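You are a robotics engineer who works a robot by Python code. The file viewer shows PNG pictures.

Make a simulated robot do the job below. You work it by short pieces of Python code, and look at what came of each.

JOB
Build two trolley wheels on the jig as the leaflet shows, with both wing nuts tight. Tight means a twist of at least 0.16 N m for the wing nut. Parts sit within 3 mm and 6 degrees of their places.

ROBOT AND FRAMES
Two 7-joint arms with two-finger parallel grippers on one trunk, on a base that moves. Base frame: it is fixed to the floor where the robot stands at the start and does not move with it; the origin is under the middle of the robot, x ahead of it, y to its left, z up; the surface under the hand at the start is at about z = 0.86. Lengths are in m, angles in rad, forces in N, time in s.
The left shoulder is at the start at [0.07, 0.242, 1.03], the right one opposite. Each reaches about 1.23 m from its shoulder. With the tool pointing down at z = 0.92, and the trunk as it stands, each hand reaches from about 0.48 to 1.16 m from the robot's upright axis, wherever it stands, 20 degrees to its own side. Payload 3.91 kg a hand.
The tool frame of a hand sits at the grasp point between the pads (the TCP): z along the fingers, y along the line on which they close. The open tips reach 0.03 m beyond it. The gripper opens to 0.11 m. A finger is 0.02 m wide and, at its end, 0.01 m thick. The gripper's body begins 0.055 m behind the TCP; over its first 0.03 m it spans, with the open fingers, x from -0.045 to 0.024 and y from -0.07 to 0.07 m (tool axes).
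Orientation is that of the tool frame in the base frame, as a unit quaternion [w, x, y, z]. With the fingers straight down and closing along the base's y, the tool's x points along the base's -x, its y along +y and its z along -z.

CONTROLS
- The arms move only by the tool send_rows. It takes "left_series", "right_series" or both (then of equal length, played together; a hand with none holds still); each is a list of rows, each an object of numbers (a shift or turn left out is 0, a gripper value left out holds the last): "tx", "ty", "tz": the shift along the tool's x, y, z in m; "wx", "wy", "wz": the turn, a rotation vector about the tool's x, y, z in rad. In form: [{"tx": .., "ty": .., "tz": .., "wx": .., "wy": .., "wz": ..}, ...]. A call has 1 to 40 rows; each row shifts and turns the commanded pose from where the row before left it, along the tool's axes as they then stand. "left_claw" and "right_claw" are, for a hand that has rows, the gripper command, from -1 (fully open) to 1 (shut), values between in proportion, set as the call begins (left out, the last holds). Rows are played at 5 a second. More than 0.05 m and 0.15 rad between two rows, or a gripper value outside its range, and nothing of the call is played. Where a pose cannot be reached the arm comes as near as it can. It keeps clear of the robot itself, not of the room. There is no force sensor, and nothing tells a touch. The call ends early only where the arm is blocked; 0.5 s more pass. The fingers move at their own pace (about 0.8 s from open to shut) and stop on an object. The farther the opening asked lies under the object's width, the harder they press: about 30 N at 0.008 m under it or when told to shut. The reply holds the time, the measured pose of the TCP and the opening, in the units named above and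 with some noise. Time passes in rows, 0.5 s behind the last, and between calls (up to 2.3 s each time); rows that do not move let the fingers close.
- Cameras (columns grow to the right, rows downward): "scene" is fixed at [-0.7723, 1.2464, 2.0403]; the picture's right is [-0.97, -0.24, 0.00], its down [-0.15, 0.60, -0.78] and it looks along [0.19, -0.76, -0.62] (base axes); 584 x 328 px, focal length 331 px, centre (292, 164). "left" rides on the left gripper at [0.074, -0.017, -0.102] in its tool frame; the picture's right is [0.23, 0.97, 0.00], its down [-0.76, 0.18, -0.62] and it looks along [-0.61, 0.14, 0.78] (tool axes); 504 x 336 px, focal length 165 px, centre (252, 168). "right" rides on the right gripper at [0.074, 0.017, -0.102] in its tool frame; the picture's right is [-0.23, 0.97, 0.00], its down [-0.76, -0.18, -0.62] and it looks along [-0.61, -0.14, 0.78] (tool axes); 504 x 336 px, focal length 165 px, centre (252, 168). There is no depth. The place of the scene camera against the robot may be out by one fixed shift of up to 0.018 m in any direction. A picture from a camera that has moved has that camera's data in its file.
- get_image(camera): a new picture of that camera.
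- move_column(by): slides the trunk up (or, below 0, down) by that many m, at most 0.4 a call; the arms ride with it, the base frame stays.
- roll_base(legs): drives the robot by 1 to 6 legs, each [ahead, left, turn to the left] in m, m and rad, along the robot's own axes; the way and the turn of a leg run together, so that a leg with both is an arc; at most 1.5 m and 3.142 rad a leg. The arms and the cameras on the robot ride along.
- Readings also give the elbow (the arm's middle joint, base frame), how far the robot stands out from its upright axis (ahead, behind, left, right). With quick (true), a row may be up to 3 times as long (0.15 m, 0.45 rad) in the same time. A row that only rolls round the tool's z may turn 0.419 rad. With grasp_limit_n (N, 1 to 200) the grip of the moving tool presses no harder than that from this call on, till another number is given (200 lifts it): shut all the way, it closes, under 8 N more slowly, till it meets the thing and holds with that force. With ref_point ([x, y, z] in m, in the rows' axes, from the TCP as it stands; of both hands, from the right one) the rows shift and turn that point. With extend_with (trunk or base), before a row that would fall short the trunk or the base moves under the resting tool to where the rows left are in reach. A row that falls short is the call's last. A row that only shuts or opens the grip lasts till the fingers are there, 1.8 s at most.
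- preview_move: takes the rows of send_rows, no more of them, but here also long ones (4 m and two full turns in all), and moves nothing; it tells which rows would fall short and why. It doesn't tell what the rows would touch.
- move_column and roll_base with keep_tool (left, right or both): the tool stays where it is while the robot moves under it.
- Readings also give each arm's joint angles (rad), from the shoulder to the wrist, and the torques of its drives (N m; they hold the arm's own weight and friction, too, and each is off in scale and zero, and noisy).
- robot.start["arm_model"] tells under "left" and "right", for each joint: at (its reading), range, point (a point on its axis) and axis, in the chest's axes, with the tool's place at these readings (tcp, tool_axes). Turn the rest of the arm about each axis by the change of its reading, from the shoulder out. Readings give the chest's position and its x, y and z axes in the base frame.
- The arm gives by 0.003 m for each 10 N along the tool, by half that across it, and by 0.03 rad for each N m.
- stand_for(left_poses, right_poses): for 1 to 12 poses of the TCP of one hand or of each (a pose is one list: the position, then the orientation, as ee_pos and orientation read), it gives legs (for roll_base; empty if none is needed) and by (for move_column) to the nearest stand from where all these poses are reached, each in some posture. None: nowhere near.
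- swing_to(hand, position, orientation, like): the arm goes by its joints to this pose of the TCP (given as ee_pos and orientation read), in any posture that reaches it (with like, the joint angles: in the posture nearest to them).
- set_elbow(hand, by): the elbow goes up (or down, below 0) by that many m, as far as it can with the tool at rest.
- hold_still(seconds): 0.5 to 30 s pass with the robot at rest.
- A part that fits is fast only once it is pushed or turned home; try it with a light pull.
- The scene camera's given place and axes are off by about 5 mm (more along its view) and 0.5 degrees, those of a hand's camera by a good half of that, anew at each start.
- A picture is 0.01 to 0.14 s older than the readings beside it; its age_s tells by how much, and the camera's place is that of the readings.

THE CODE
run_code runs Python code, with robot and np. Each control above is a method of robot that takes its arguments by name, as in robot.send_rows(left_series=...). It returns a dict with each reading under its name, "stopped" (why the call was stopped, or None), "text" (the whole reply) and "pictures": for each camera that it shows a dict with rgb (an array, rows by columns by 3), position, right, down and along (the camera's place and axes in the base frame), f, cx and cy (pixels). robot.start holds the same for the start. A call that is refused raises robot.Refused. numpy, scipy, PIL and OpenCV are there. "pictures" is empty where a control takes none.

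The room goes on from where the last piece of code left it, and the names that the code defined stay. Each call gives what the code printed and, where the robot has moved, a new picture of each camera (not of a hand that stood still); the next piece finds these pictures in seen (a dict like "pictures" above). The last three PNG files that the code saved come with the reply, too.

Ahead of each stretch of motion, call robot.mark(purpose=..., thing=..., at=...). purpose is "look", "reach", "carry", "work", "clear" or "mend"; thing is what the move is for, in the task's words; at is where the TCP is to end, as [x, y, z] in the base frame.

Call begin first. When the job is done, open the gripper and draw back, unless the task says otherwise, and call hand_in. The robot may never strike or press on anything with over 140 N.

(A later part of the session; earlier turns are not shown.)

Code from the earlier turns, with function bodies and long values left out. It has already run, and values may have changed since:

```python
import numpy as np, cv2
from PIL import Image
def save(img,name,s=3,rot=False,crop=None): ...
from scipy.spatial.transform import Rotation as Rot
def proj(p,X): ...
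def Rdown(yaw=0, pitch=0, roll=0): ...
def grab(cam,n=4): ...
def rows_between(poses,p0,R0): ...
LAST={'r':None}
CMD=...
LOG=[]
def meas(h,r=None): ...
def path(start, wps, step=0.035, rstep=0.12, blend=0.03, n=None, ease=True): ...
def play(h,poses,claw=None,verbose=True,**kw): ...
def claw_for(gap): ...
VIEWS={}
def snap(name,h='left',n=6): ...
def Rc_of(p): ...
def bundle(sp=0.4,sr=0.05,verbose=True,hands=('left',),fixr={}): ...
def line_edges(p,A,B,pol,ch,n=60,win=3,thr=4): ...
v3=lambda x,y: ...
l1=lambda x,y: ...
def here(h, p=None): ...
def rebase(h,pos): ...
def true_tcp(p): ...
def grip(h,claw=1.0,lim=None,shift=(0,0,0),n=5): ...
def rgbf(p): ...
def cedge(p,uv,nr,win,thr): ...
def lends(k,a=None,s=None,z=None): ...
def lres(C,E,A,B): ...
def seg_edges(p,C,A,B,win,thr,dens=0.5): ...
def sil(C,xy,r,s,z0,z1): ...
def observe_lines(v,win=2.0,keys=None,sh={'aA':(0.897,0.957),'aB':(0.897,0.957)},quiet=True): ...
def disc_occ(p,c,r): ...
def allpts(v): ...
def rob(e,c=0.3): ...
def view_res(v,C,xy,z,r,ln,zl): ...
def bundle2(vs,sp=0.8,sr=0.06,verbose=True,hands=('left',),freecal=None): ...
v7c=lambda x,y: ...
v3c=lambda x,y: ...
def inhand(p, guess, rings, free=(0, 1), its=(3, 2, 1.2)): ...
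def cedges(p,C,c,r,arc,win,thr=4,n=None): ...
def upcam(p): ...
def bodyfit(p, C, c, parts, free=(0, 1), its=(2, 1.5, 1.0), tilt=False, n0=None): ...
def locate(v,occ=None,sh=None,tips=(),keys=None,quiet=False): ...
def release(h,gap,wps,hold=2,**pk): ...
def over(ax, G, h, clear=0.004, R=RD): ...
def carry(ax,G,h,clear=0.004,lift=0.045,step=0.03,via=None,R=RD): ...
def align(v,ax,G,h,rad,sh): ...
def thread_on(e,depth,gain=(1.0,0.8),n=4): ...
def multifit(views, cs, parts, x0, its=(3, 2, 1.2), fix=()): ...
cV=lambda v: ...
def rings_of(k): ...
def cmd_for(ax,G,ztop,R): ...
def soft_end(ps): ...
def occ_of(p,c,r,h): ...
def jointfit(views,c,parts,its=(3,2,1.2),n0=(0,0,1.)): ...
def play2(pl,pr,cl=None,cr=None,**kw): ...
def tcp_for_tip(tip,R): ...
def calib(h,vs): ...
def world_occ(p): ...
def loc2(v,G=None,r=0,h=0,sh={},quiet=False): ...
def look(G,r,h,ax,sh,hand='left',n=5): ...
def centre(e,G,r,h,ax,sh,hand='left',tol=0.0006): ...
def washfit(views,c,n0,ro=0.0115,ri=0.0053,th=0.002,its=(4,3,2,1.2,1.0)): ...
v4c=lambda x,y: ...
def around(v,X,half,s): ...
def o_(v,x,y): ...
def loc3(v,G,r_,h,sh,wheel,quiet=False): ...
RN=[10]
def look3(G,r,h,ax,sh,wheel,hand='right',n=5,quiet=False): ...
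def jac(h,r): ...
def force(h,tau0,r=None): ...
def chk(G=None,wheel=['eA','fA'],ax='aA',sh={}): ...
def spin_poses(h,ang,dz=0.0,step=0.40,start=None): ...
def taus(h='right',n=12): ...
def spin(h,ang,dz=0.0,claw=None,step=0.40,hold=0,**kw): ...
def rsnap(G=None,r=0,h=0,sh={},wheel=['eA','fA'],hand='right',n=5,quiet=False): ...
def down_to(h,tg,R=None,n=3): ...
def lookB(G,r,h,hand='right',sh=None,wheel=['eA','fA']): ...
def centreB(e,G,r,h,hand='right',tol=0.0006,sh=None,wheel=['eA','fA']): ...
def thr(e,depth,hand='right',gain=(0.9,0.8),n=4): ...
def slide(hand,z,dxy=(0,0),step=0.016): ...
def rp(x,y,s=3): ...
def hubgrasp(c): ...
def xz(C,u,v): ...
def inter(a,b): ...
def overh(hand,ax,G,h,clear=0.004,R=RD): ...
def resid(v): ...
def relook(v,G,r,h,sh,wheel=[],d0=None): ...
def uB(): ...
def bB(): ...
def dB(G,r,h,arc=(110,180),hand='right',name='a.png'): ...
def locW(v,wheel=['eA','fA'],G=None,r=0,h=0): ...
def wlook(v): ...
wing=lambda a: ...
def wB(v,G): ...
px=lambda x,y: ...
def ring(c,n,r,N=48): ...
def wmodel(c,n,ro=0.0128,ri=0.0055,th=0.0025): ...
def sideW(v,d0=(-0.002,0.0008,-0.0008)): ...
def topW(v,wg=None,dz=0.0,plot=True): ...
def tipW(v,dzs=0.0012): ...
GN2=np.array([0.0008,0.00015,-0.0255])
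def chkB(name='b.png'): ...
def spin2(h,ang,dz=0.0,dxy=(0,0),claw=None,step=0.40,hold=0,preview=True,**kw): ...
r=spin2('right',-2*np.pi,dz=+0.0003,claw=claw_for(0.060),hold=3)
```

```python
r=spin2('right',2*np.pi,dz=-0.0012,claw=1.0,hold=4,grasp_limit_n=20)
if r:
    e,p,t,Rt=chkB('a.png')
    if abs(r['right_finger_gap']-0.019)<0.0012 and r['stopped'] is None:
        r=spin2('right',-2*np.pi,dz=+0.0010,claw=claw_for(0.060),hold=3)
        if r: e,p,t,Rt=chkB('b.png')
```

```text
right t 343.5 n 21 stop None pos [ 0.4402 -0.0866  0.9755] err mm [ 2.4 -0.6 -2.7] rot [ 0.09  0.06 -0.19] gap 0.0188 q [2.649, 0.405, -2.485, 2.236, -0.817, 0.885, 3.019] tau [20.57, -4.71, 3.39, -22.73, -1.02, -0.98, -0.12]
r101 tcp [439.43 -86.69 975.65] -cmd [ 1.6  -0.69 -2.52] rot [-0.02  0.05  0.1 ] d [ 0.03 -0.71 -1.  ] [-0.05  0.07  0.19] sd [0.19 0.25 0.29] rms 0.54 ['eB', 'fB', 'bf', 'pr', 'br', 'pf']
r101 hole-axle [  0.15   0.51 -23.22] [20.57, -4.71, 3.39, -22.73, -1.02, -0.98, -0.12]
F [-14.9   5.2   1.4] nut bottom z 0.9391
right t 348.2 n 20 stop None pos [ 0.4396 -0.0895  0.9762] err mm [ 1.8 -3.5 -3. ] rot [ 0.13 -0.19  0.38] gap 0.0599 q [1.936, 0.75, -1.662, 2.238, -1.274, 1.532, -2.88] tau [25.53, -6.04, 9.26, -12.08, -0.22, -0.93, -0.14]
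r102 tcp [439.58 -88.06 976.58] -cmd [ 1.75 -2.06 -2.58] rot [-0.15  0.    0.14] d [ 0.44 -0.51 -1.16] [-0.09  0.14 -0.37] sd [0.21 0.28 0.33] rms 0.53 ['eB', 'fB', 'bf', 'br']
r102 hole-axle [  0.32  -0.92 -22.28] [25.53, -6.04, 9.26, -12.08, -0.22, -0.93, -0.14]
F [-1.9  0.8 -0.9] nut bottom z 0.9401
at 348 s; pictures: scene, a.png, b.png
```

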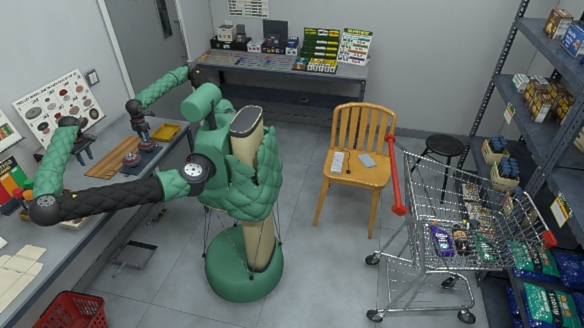

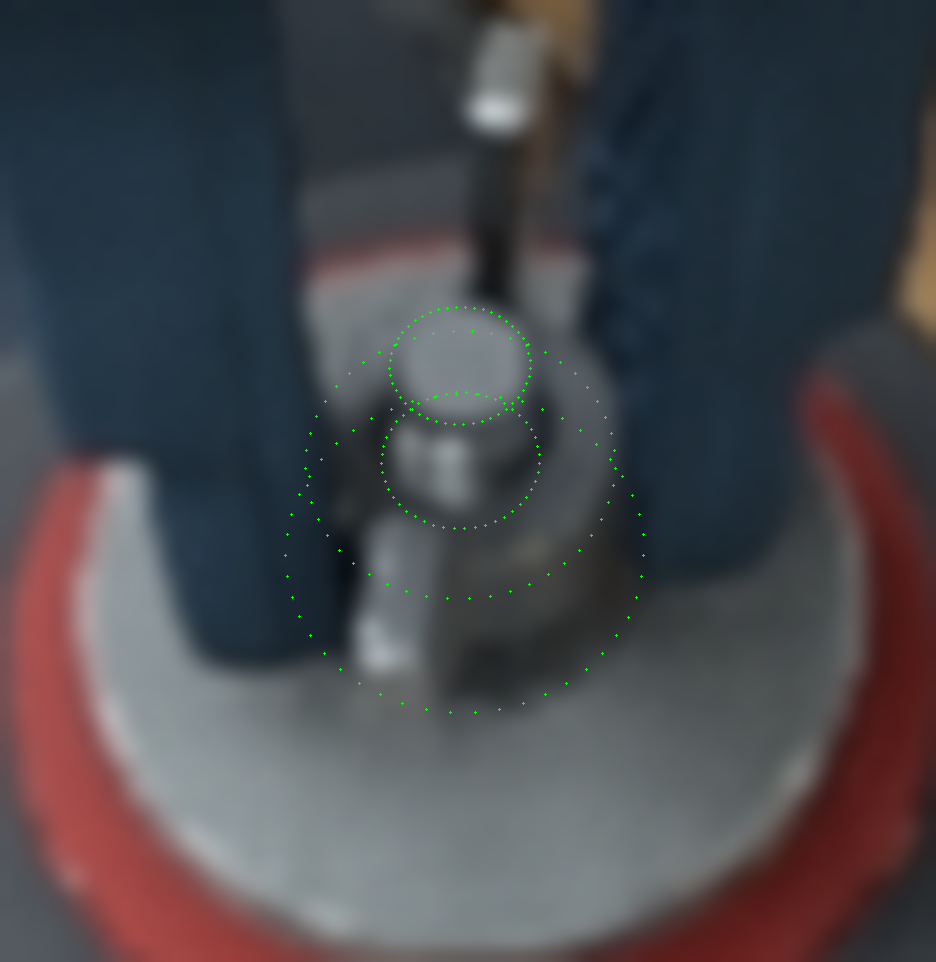

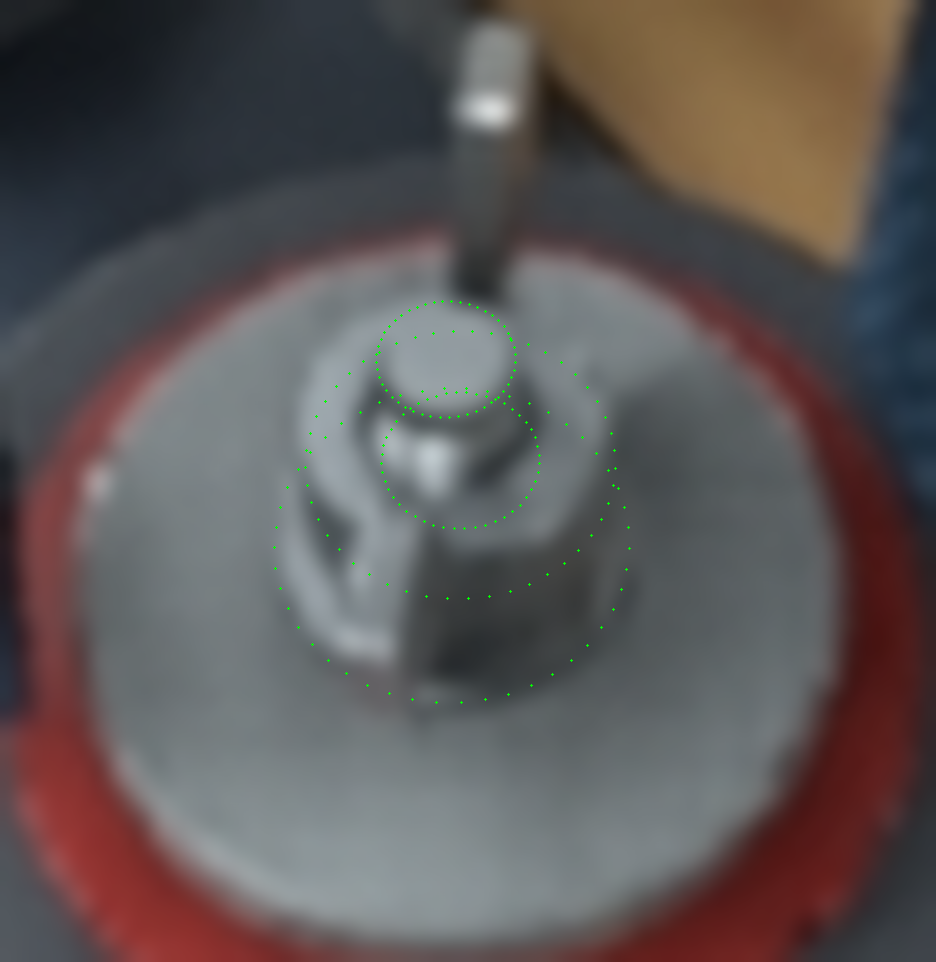

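```python
r=spin2('right',2*np.pi,dz=-0.0004,dxy=(0,0.0004),claw=1.0,hold=4,grasp_limit_n=20)
if r:
    e,p,t,Rt=chkB('a.png')
    if abs(r['right_finger_gap']-0.019)<0.0012 and r['stopped'] is None:
        r=spin2('right',-2*np.pi,dz=+0.0006,claw=claw_for(0.060),hold=3)
        if r: e,p,t,Rt=chkB('b.png')
```

```text
right t 354.4 n 21 stop None pos [ 0.4389 -0.0879  0.9747] err mm [ 1.1 -2.3 -4.1] rot [-0.25 -0.04 -0.03] gap 0.0185 q [2.646, 0.407, -2.482, 2.236, -0.824, 0.892, 3.026] tau [24.85, -5.19, 5.22, -24.76, -0.85, -1.49, -0.21]
r103 tcp [439.32 -86.8  974.99] -cmd [ 1.49 -1.2  -3.78] rot [-0.41  0.1   0.68] d [ 1.96  0.77 -0.4 ] [-0.08  0.1   0.79] sd [0.2  0.29 0.31] rms 0.8 ['eB', 'fB', 'bf', 'pr', 'br']
r103 hole-axle [  0.02   0.22 -23.88] [24.85, -5.19, 5.22, -24.76, -0.85, -1.49, -0.21]
F [-14.9   2.5  -5.3] nut bottom z 0.9385
right t 359.3 n 20 stop None pos [ 0.4385 -0.0872  0.9776] err mm [ 0.7 -1.6 -1.8] rot [ 0.16 -0.03  0.38] gap 0.0599 q [1.936, 0.749, -1.663, 2.236, -1.271, 1.529, -2.878] tau [25.18, -6.13, 9.17, -9.64, 0.13, -0.86, -0.1]
r104 tcp [439.87 -86.37 976.91] -cmd [ 2.04 -0.77 -2.45] rot [-0.28  0.18  0.3 ] d [-0.38  0.21 -0.65] [-0.33  0.24  0.03] sd [0.2  0.33 0.28] rms 0.55 ['eB', 'fB', 'bf', 'pr', 'br']
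r104 hole-axle [  0.53   0.7  -21.95] [25.18, -6.13, 9.17, -9.64, 0.13, -0.86, -0.1]
F [0.9 1.1 0. ] nut bottom z 0.9404
at 359 s; pictures: scene, a.png, b.png
```

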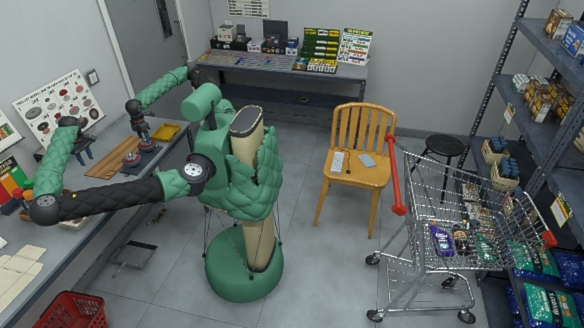

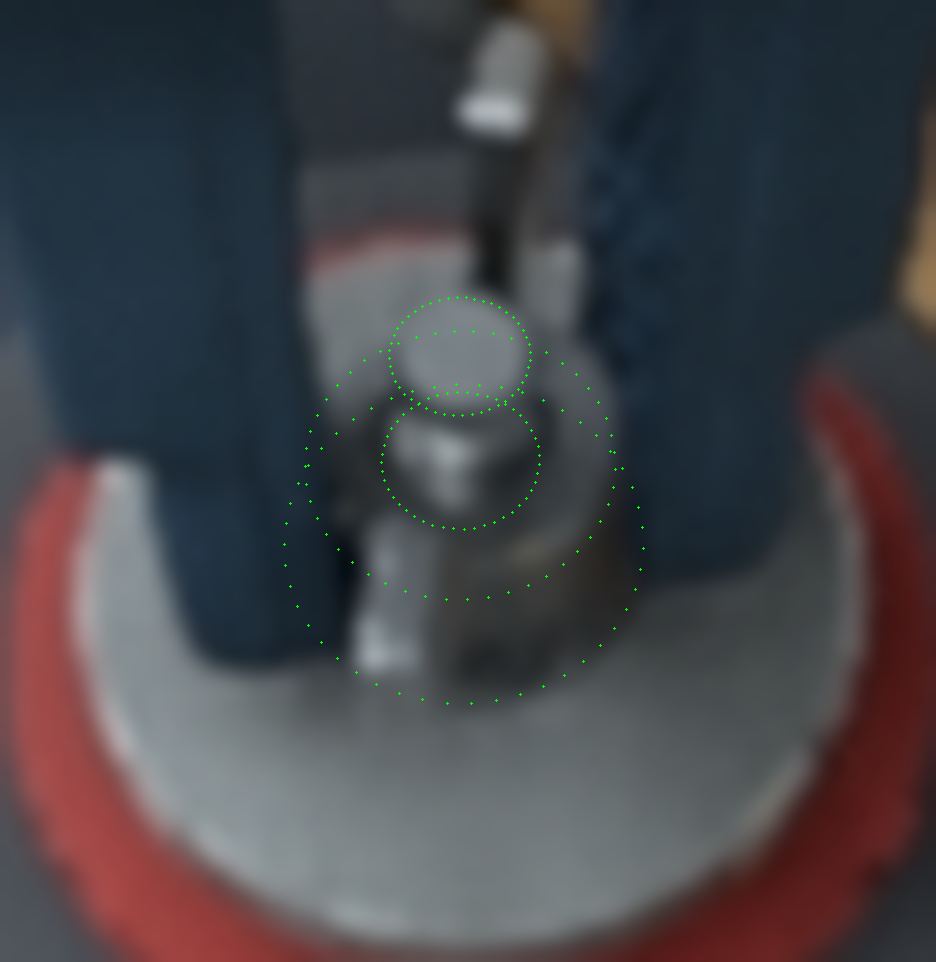

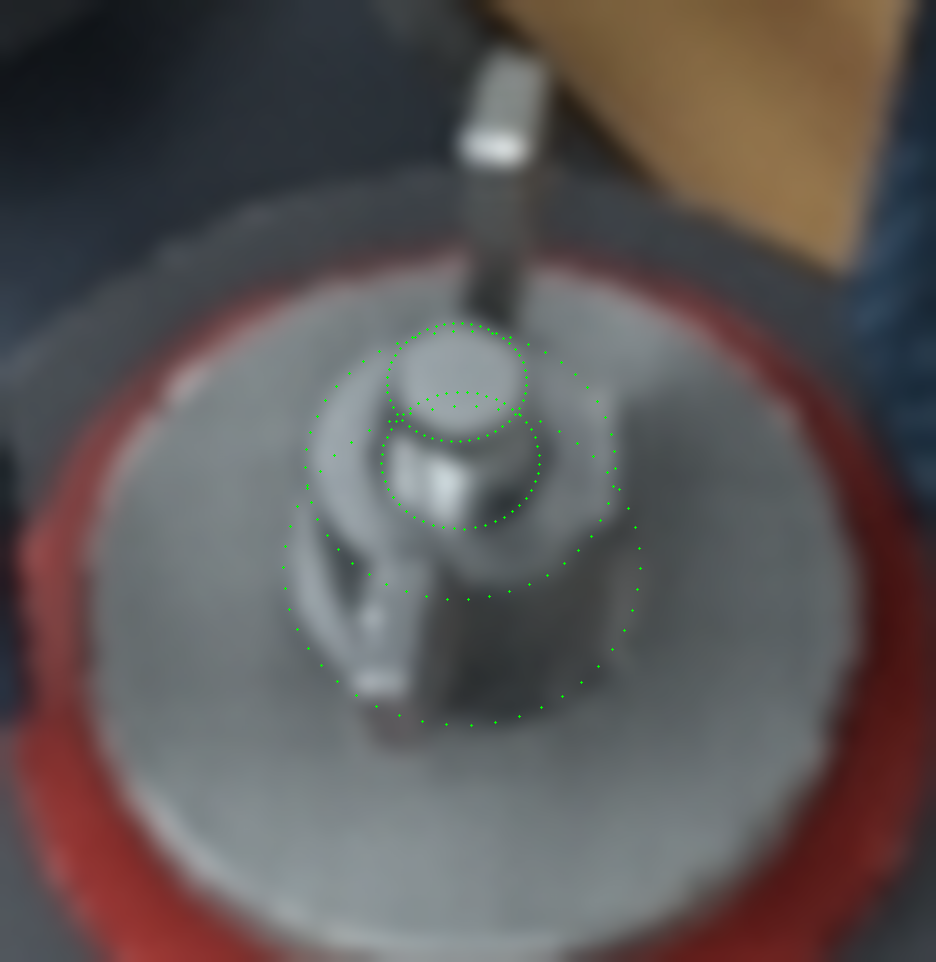

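```python
def wingpic(name):
    p=snap('r%d'%RN[0],'right',5); RN[0]+=1; U=upcam(p); u=proj(U,GN2).astype(int)
    im=p['rgb'][u[1]-24:u[1]+36,u[0]-22:u[0]+22][::-1,::-1]
    return cv2.resize(np.clip(im.astype(float)*1.5,0,255).astype(np.uint8),None,fx=8,fy=8,interpolation=cv2.INTER_LANCZOS4)
def tau7(n=6):
    return np.mean([robot.get_image(camera='right')['right_joint torques'][6] for i in range(n)])
TOT=1048; tiles=[]
r=spin2('right',np.radians(200),dz=-0.0002,claw=1.0,hold=4,grasp_limit_n=20); TOT+=200
tiles.append(wingpic('w')); print(TOT,'tau7',tau7())
Image.fromarray(np.hstack(tiles)).save('a.png')
```

```text
right t 364.4 n 14 stop None pos [ 0.4381 -0.0886  0.9754] err mm [ 0.3 -3.  -3.8] rot [-0.46  0.17 -0.07] gap 0.019 q [2.26, 0.677, -2.021, 2.236, -1.145, 1.283, 0.522] tau [24.84, -13.62, 10.65, -15.63, -0.84, -1.79, -0.12]
Traceback (most recent call last):
  File "code220", line 9, in <module>
    tiles.append(wingpic('w')); print(TOT,'tau7',tau7())
                                                 ~~~~^^
  File "code220", line 6, in tau7
    return np.mean([robot.get_image(camera='right')['right_joint torques'][6] for i in range(n)])
                    ~~~~~~~~~~~~~~~~~~~~~~~~~~~~~~~^^^^^^^^^^^^^^^^^^^^^^^
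KeyError: 'right_joint torques'
at 364 s; pictures: scene, right
```

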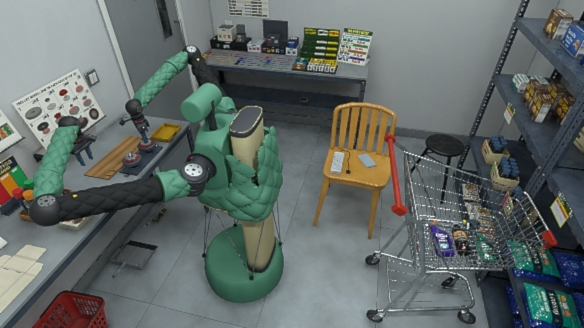

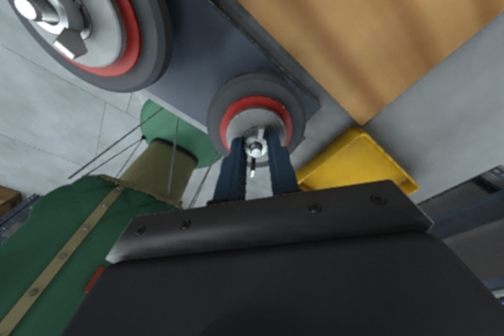

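```python
for i in range(2):
    r=spin2('right',np.radians(50),dz=0.0,step=0.30); TOT+=50
    tiles.append(wingpic('w')); print(TOT)
    if r['right_joint torques'][6]>0.05 or r['right_finger_gap']>0.0195: break
Image.fromarray(np.hstack(tiles)).save('a.png')
```

```text
right t 365.5 n 4 stop None pos [ 0.4387 -0.0865  0.9755] err mm [ 0.9 -0.9 -3.7] rot [-0.11  0.34  0.08] gap 0.019 q [2.365, 0.632, -2.145, 2.234, -1.084, 1.189, 1.34] tau [24.14, -9.56, 7.31, -20.37, -1.73, -1.37, -0.33]
1298
right t 366.6 n 4 stop None pos [ 0.439  -0.086   0.9753] err mm [ 1.2 -0.4 -3.9] rot [ 0.2   0.16 -0.08] gap 0.019 q [2.436, 0.593, -2.225, 2.238, -1.038, 1.114, 2.176] tau [24.36, -7.56, 8.17, -19.99, -1.14, -1.0, -0.34]
1348
at 367 s; pictures: scene, right, a.png
```

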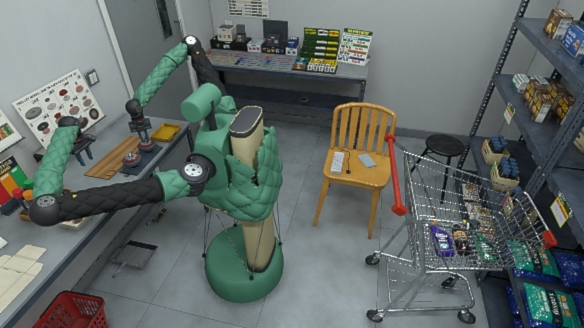

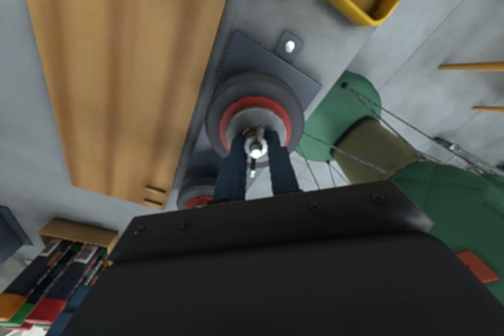

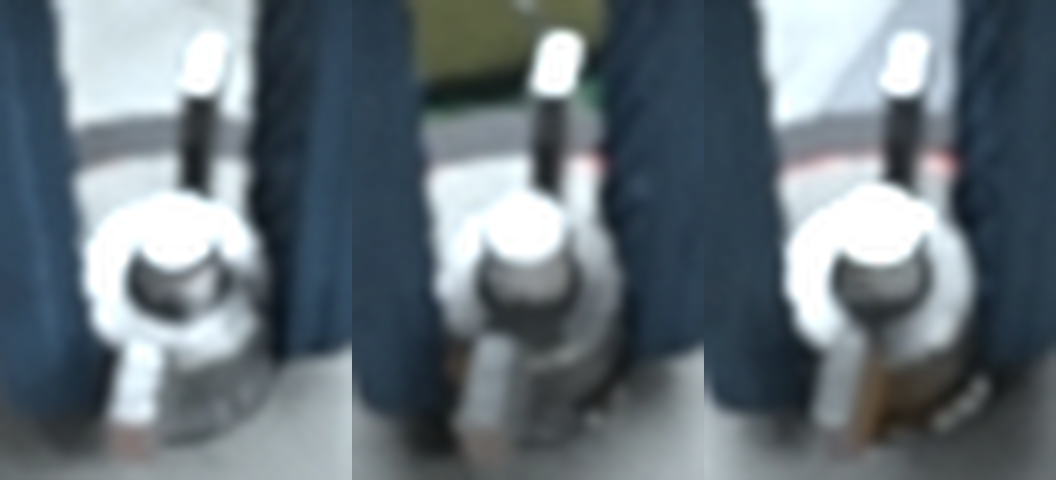

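```python
r=spin2('right',np.radians(52),dz=0.0,step=0.32); TOT+=52
tiles.append(wingpic('w')); print(TOT)
Image.fromarray(np.hstack(tiles)).save('a.png')
```

```text
right t 367.7 n 4 stop None pos [ 0.4384 -0.0864  0.9753] err mm [ 0.6 -0.8 -3.9] rot [-0.14  0.18 -0.07] gap 0.0191 q [2.562, 0.492, -2.377, 2.234, -0.925, 0.986, 2.981] tau [23.5, -4.72, 5.97, -22.0, -0.91, -0.99, -0.56]
1400
at 368 s; pictures: scene, right, a.png
```

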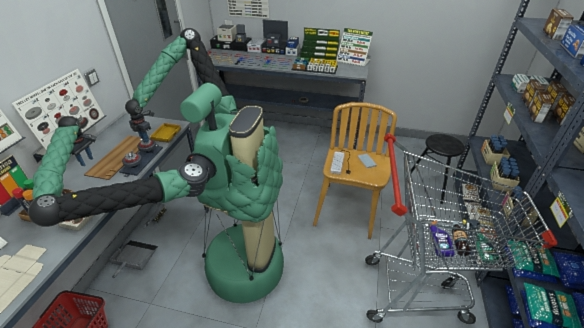

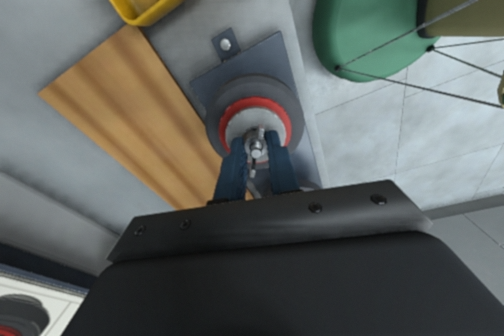

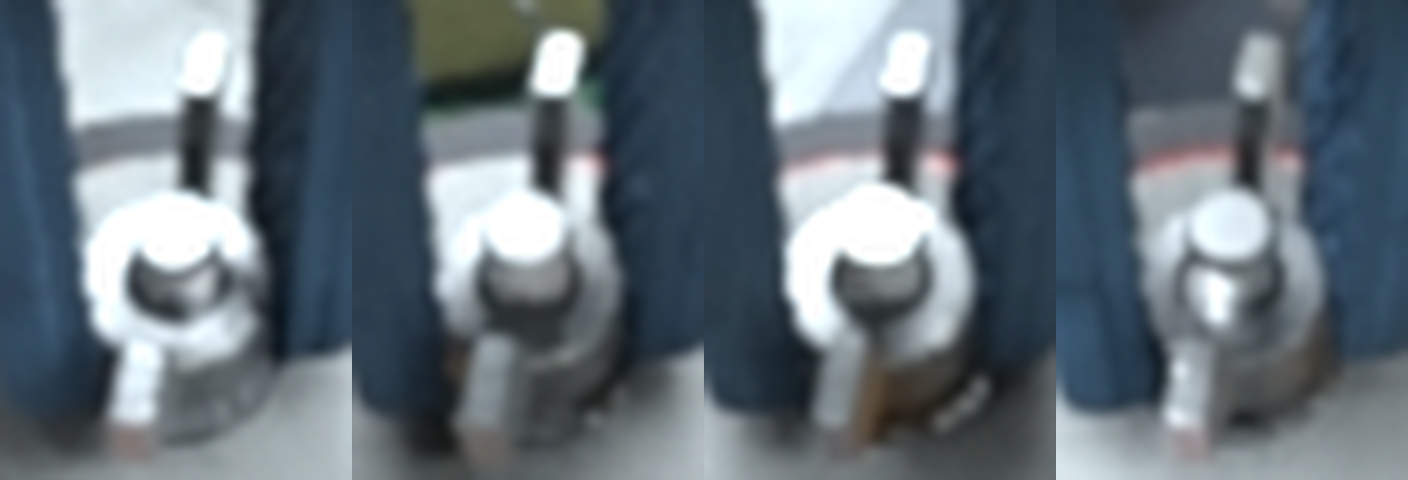

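```python
r=spin2('right',-np.pi,dz=+0.0003,claw=claw_for(0.060),hold=3)
tiles=[wingpic('w')]
if r and r['stopped'] is None:
    r=spin2('right',np.radians(45),dz=-0.0003,claw=1.0,hold=5,step=0.20,grasp_limit_n=20); TOT+=45
    tiles.append(wingpic('w')); print(TOT)
Image.fromarray(np.hstack(tiles)).save('a.png')
```

```text
right t 370.9 n 12 stop None pos [ 0.4405 -0.0868  0.9746] err mm [ 2.7 -1.2 -4.9] rot [-0.2  -0.3   0.34] gap 0.0603 q [2.162, 0.709, -1.915, 2.236, -1.196, 1.358, 0.063] tau [24.38, -9.83, 8.62, -13.51, 0.11, -0.9, -0.08]
right t 375.3 n 10 stop None pos [ 0.4393 -0.0891  0.9755] err mm [ 1.5 -3.5 -3.7] rot [0.08 0.14 0.27] gap 0.0201 q [2.251, 0.682, -2.014, 2.234, -1.147, 1.283, 0.812] tau [24.57, -9.81, 9.21, -15.31, -0.44, -0.7, -0.03]
1445
at 375 s; pictures: scene, right, a.png
```

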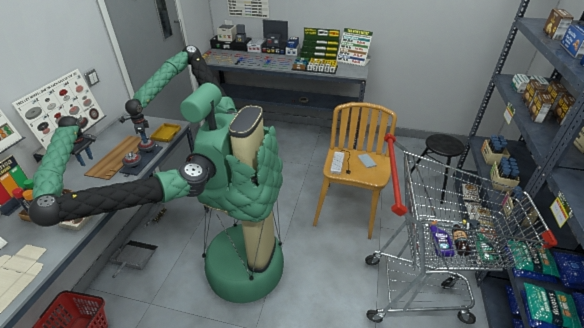

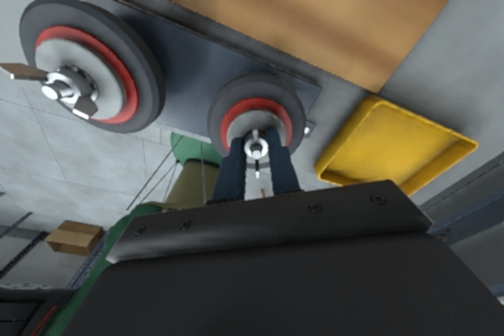

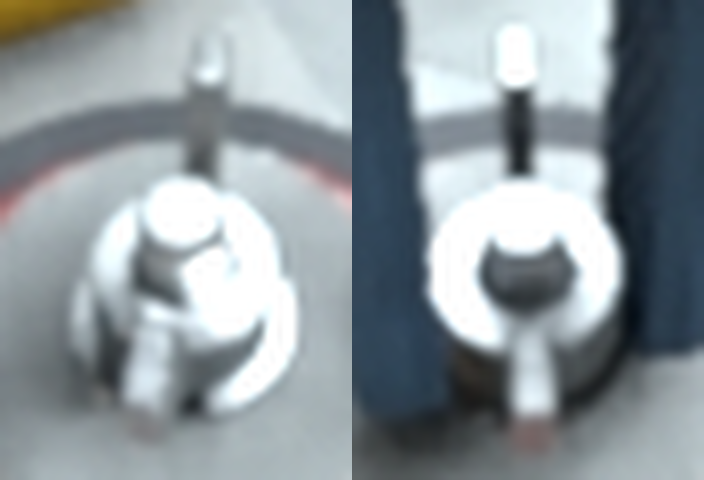

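```python
def wingang(v,zt=-0.0115):
    q=VIEWS[v]; U=upcam(q); u=proj(U,GN2).astype(int); out=[]
    # ortho view of the plane of the wings' tops, in upright tool axes
    xs=np.arange(0.032,-0.032,-0.0001); ys=np.arange(0.02,-0.02,-0.0001); X,Y=np.meshgrid(xs,ys,indexing='ij')
    uv=proj(U,np.stack([X.ravel(),Y.ravel(),np.full(X.size,zt)],1)).reshape(*X.shape,2).astype(np.float32)
    im=cv2.remap(q['rgb'],uv[...,0]-0.5,uv[...,1]-0.5,cv2.INTER_CUBIC).copy()
    for a in range(-40,41,10):
        for s in(-1,1):
            c=(int(200-s*290*np.sin(np.radians(a))*0.93),int(320-s*290*np.cos(np.radians(a))*0.93)); cv2.circle(im,c,3 if a else 5,(0,255,0),-1)
    cv2.circle(im,(200,320),3,(255,0,0),-1)
    return im
ks=['r%d'%k for k in range(RN[0]-3,RN[0])]
Image.fromarray(np.hstack([wingang(k) for k in ks])).save('a.png')
```

```text
at 375 s; pictures: a.png
```

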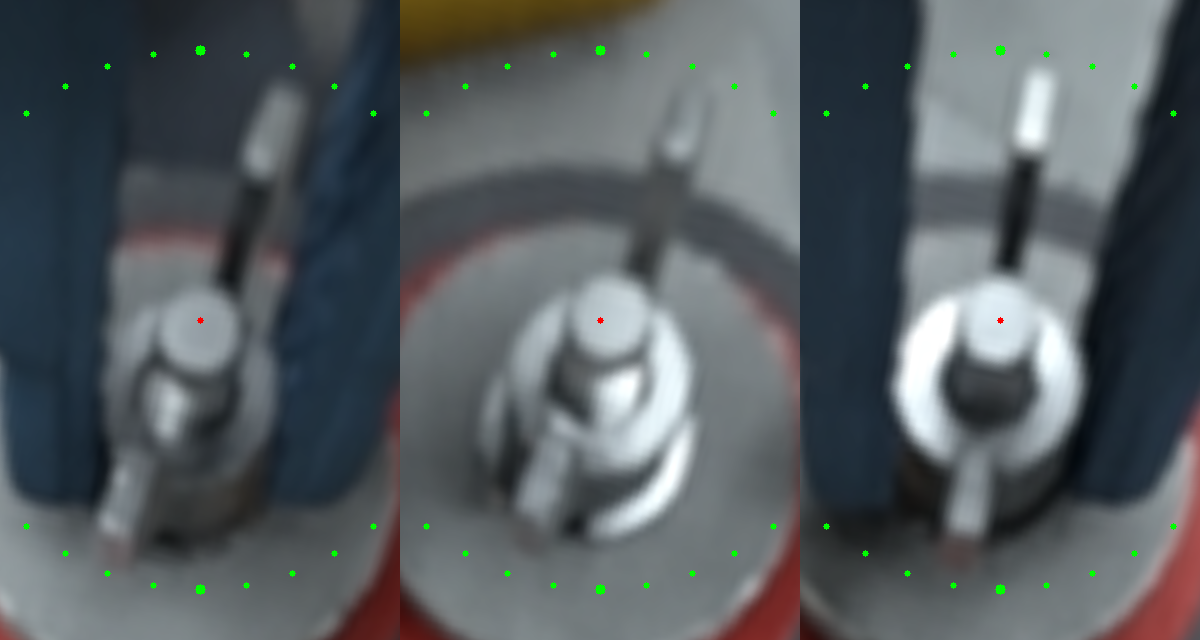

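```python
r=spin2('right',np.radians(36),dz=0.0,claw=1.0,step=0.17,grasp_limit_n=30); TOT+=36
wingpic('w'); ks=['r%d'%k for k in range(RN[0]-2,RN[0])]
Image.fromarray(np.hstack([wingang(k) for k in ks])).save('a.png')
```

```text
right t 376.7 n 5 stop None pos [ 0.4395 -0.0894  0.9757] err mm [ 1.7 -3.8 -3.5] rot [-0.23 -0.11  0.22] gap 0.0185 q [2.323, 0.653, -2.093, 2.234, -1.112, 1.225, 1.414] tau [22.0, -12.53, 7.81, -13.75, 0.41, -1.33, 0.05]
at 377 s; pictures: scene, right, a.png
```

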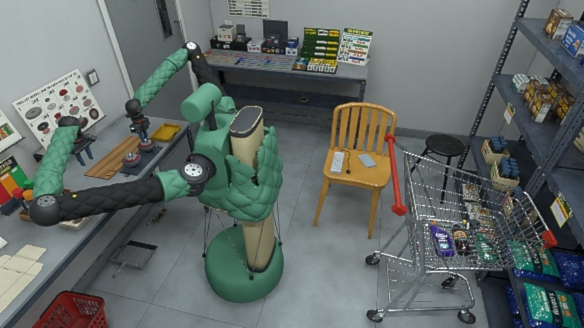

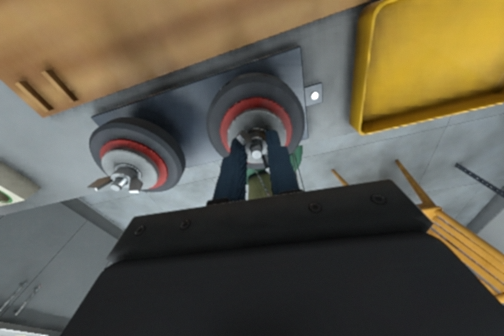

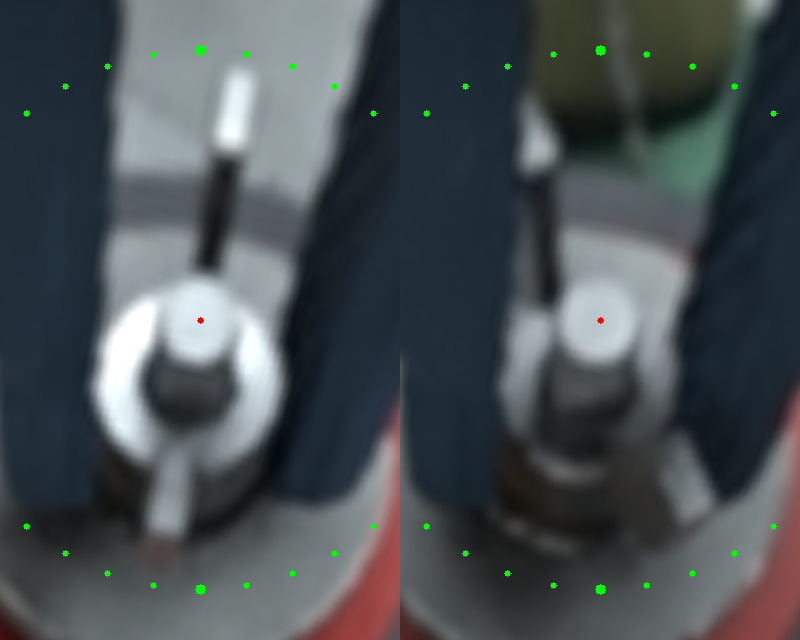

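```python
r=spin2('right',np.radians(10),dz=0.0,step=0.09); TOT+=10
wingpic('w'); ks=['r%d'%k for k in range(RN[0]-2,RN[0])]
Image.fromarray(np.hstack([wingang(k) for k in ks])).save('a.png')
```

```text
right t 377.4 n 2 stop None pos [ 0.4395 -0.0896  0.9756] err mm [ 1.7 -4.  -3.6] rot [-0.03 -0.23  0.45] gap 0.019 q [2.346, 0.644, -2.121, 2.236, -1.101, 1.203, 1.574] tau [21.81, -12.42, 8.95, -13.74, 0.17, -1.3, -0.08]
at 377 s; pictures: scene, right, a.png
```

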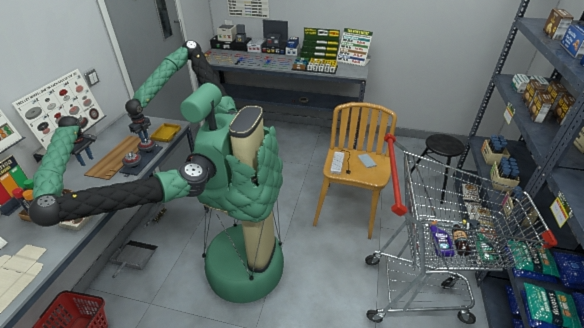

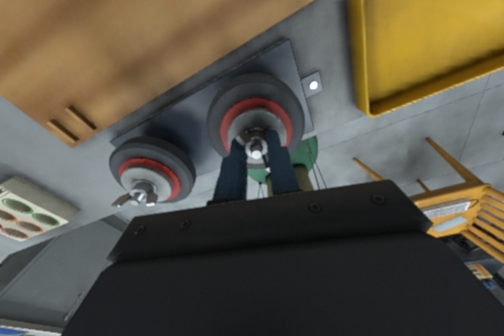

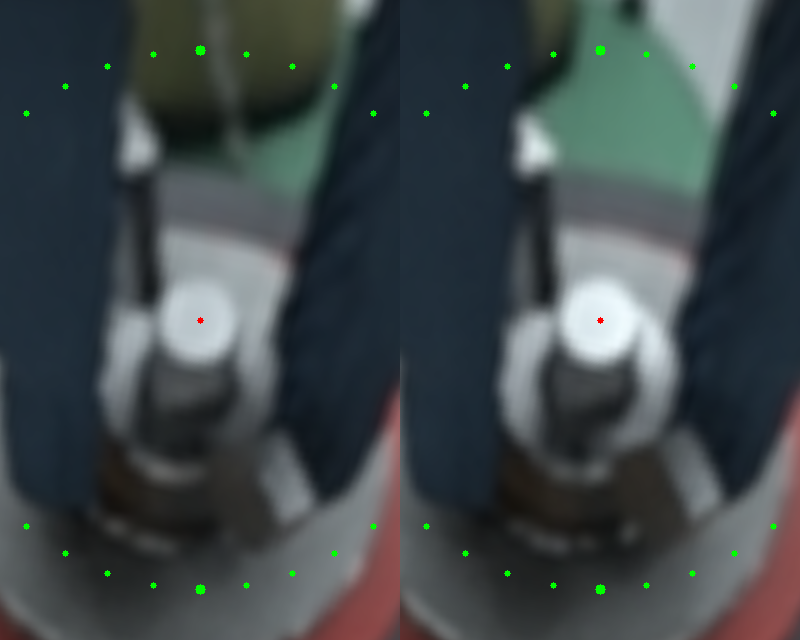

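```python
ims=[wingang('r%d'%(RN[0]-1))]
for i in range(3):
    r=spin2('right',np.radians(8),dz=0.0,step=0.075); TOT+=8
    wingpic('w'); ims.append(wingang('r%d'%(RN[0]-1)))
    if r['right_joint torques'][6]>0.15 or r['right_finger_gap']>0.0205: break
Image.fromarray(np.hstack(ims)).save('a.png')
```

```text
right t 378.1 n 2 stop None pos [ 0.4394 -0.0896  0.9756] err mm [ 1.6 -4.  -3.6] rot [-0.36 -0.05  0.44] gap 0.0197 q [2.361, 0.632, -2.138, 2.234, -1.091, 1.194, 1.707] tau [22.42, -10.79, 7.46, -16.16, 0.02, -1.43, 0.02]
right t 378.7 n 2 stop None pos [ 0.4372 -0.0883  0.9762] err mm [-0.6 -2.7 -3. ] rot [-0.28 -0.16  3.04] gap 0.0206 q [2.379, 0.627, -2.157, 2.236, -1.084, 1.175, 1.794] tau [22.36, -10.94, 7.42, -16.2, 0.53, -1.37, 1.52]
at 379 s; pictures: scene, right, a.png
```

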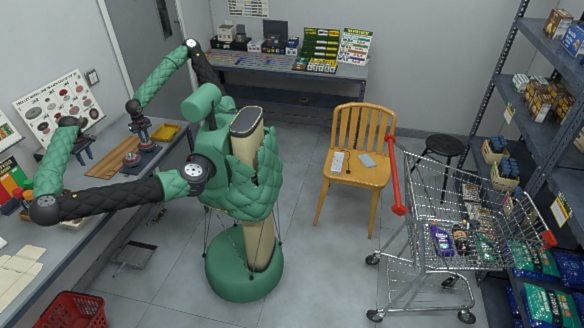

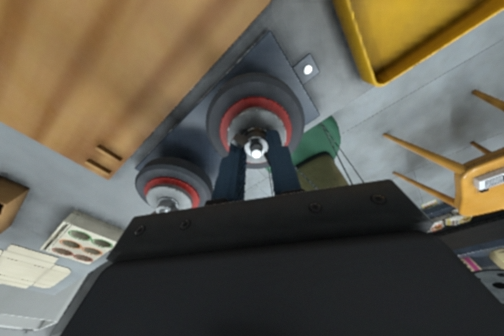

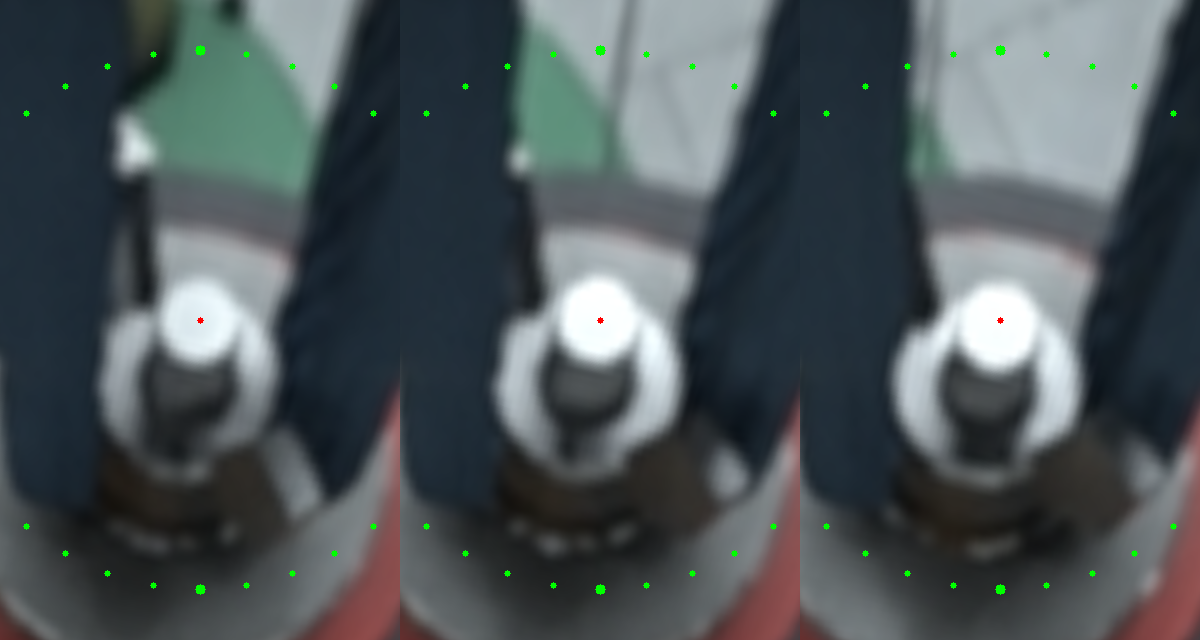

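```python
yawof=lambda R:np.degrees(np.arctan2(-R[1,0],-R[0,0]))
print('yaw before',yawof(meas('right')[1]))
robot.mark(purpose='clear',thing='wing nut',at=[0.56,-0.20,1.05])
c0,R0=CMD['right']; Rb=lambda a:R0@Rot.from_rotvec([0,0,-np.radians(a)]).as_matrix()
r=play('right',[(c0,Rb(5)),(c0,Rb(8)),(c0+[0,0,0.002],Rb(8))],claw_for(0.068))
print('yaw after',yawof(meas('right')[1]),r['right_joint torques'])
wingpic('w'); ims.append(wingang('r%d'%(RN[0]-1),zt=-0.013))
Image.fromarray(np.hstack(ims[-2:])).save('a.png')
p=VIEWS['r%d'%(RN[0]-1)]; save(p['rgb'],'b.png',s=10,rot=True,crop=(205,85,305,190))
```

```text
yaw before 153.04015650756833
right t 379.6 n 3 stop None pos [ 0.4397 -0.0874  0.9768] err mm [ 1.9 -1.8 -4.4] rot [-0.11  0.02  0.21] gap 0.0681
yaw after 158.21165529235455 [22.77, -11.9, 7.21, -15.72, -0.05, -1.01, -0.05]
at 380 s; pictures: scene, right, a.png, b.png
```

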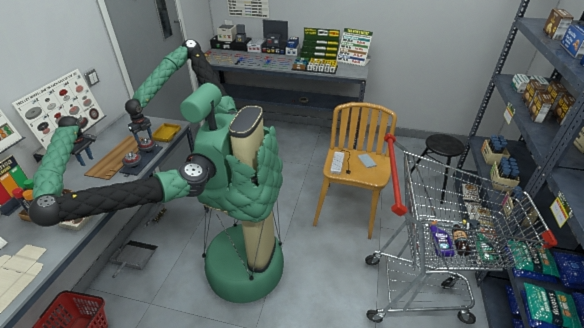

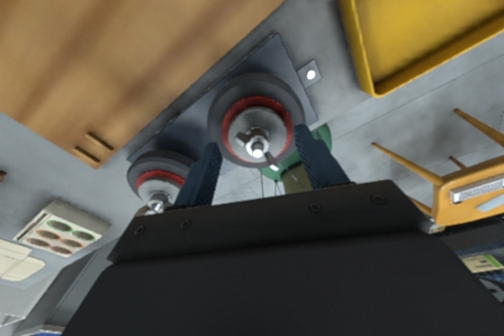

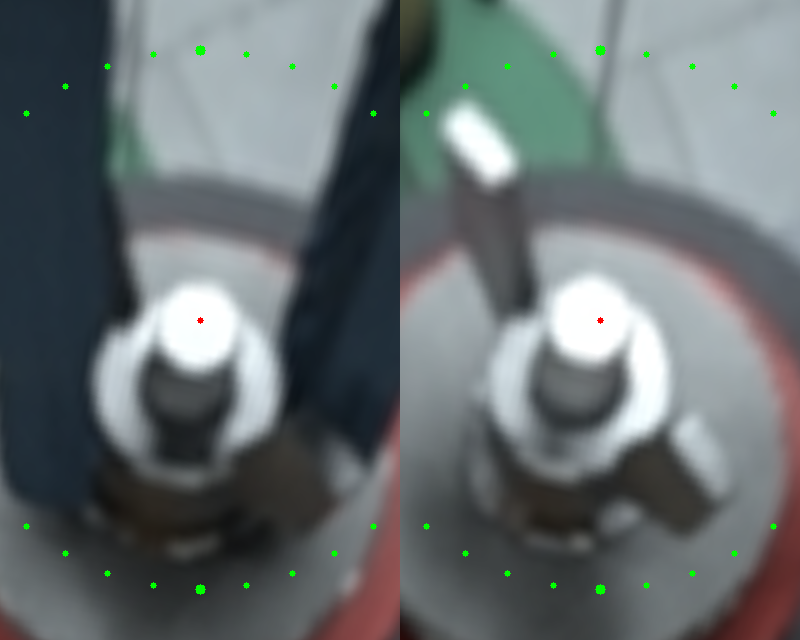

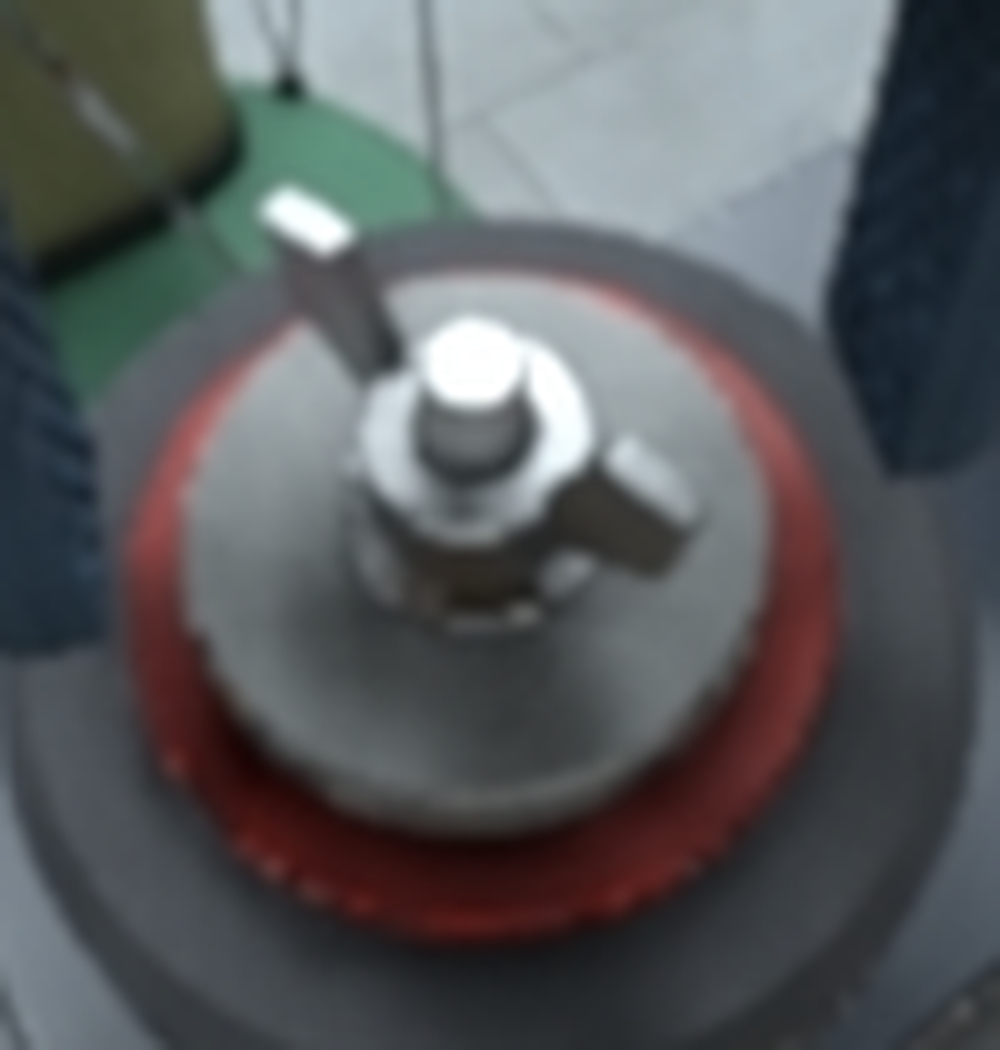

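```python
c0,R0=CMD['right']
ps=path(CMD['right'],[(c0+[0,0,0.055],R0),(np.array([0.55,-0.19,1.06]),Rdown(140))],step=0.035,blend=0.02)
tx=robot.preview_move(right_series=rows_between(ps,*CMD['right']))['text']; print(tx)
if 'every row is in reach' in tx:
    robot.mark(purpose='clear',thing='wing nut',at=[0.55,-0.19,1.06])
    r=play('right',ps)
    p=snap('rfin','right',10); save(p['rgb'],'a.png',s=3,rot=True)
    s_,_=grab('scene',8); save(s_['rgb'],'b.png',s=6,crop=(0,70,220,250))
```

```text
every row is in reach
right t 381.8 n 8 stop None pos [ 0.55   -0.1911  1.059 ] err mm [ 0.  -1.1 -1. ] rot [-0.23 -0.28  0.01] gap 0.0681
at 382 s; pictures: scene, right, a.png, b.png
```

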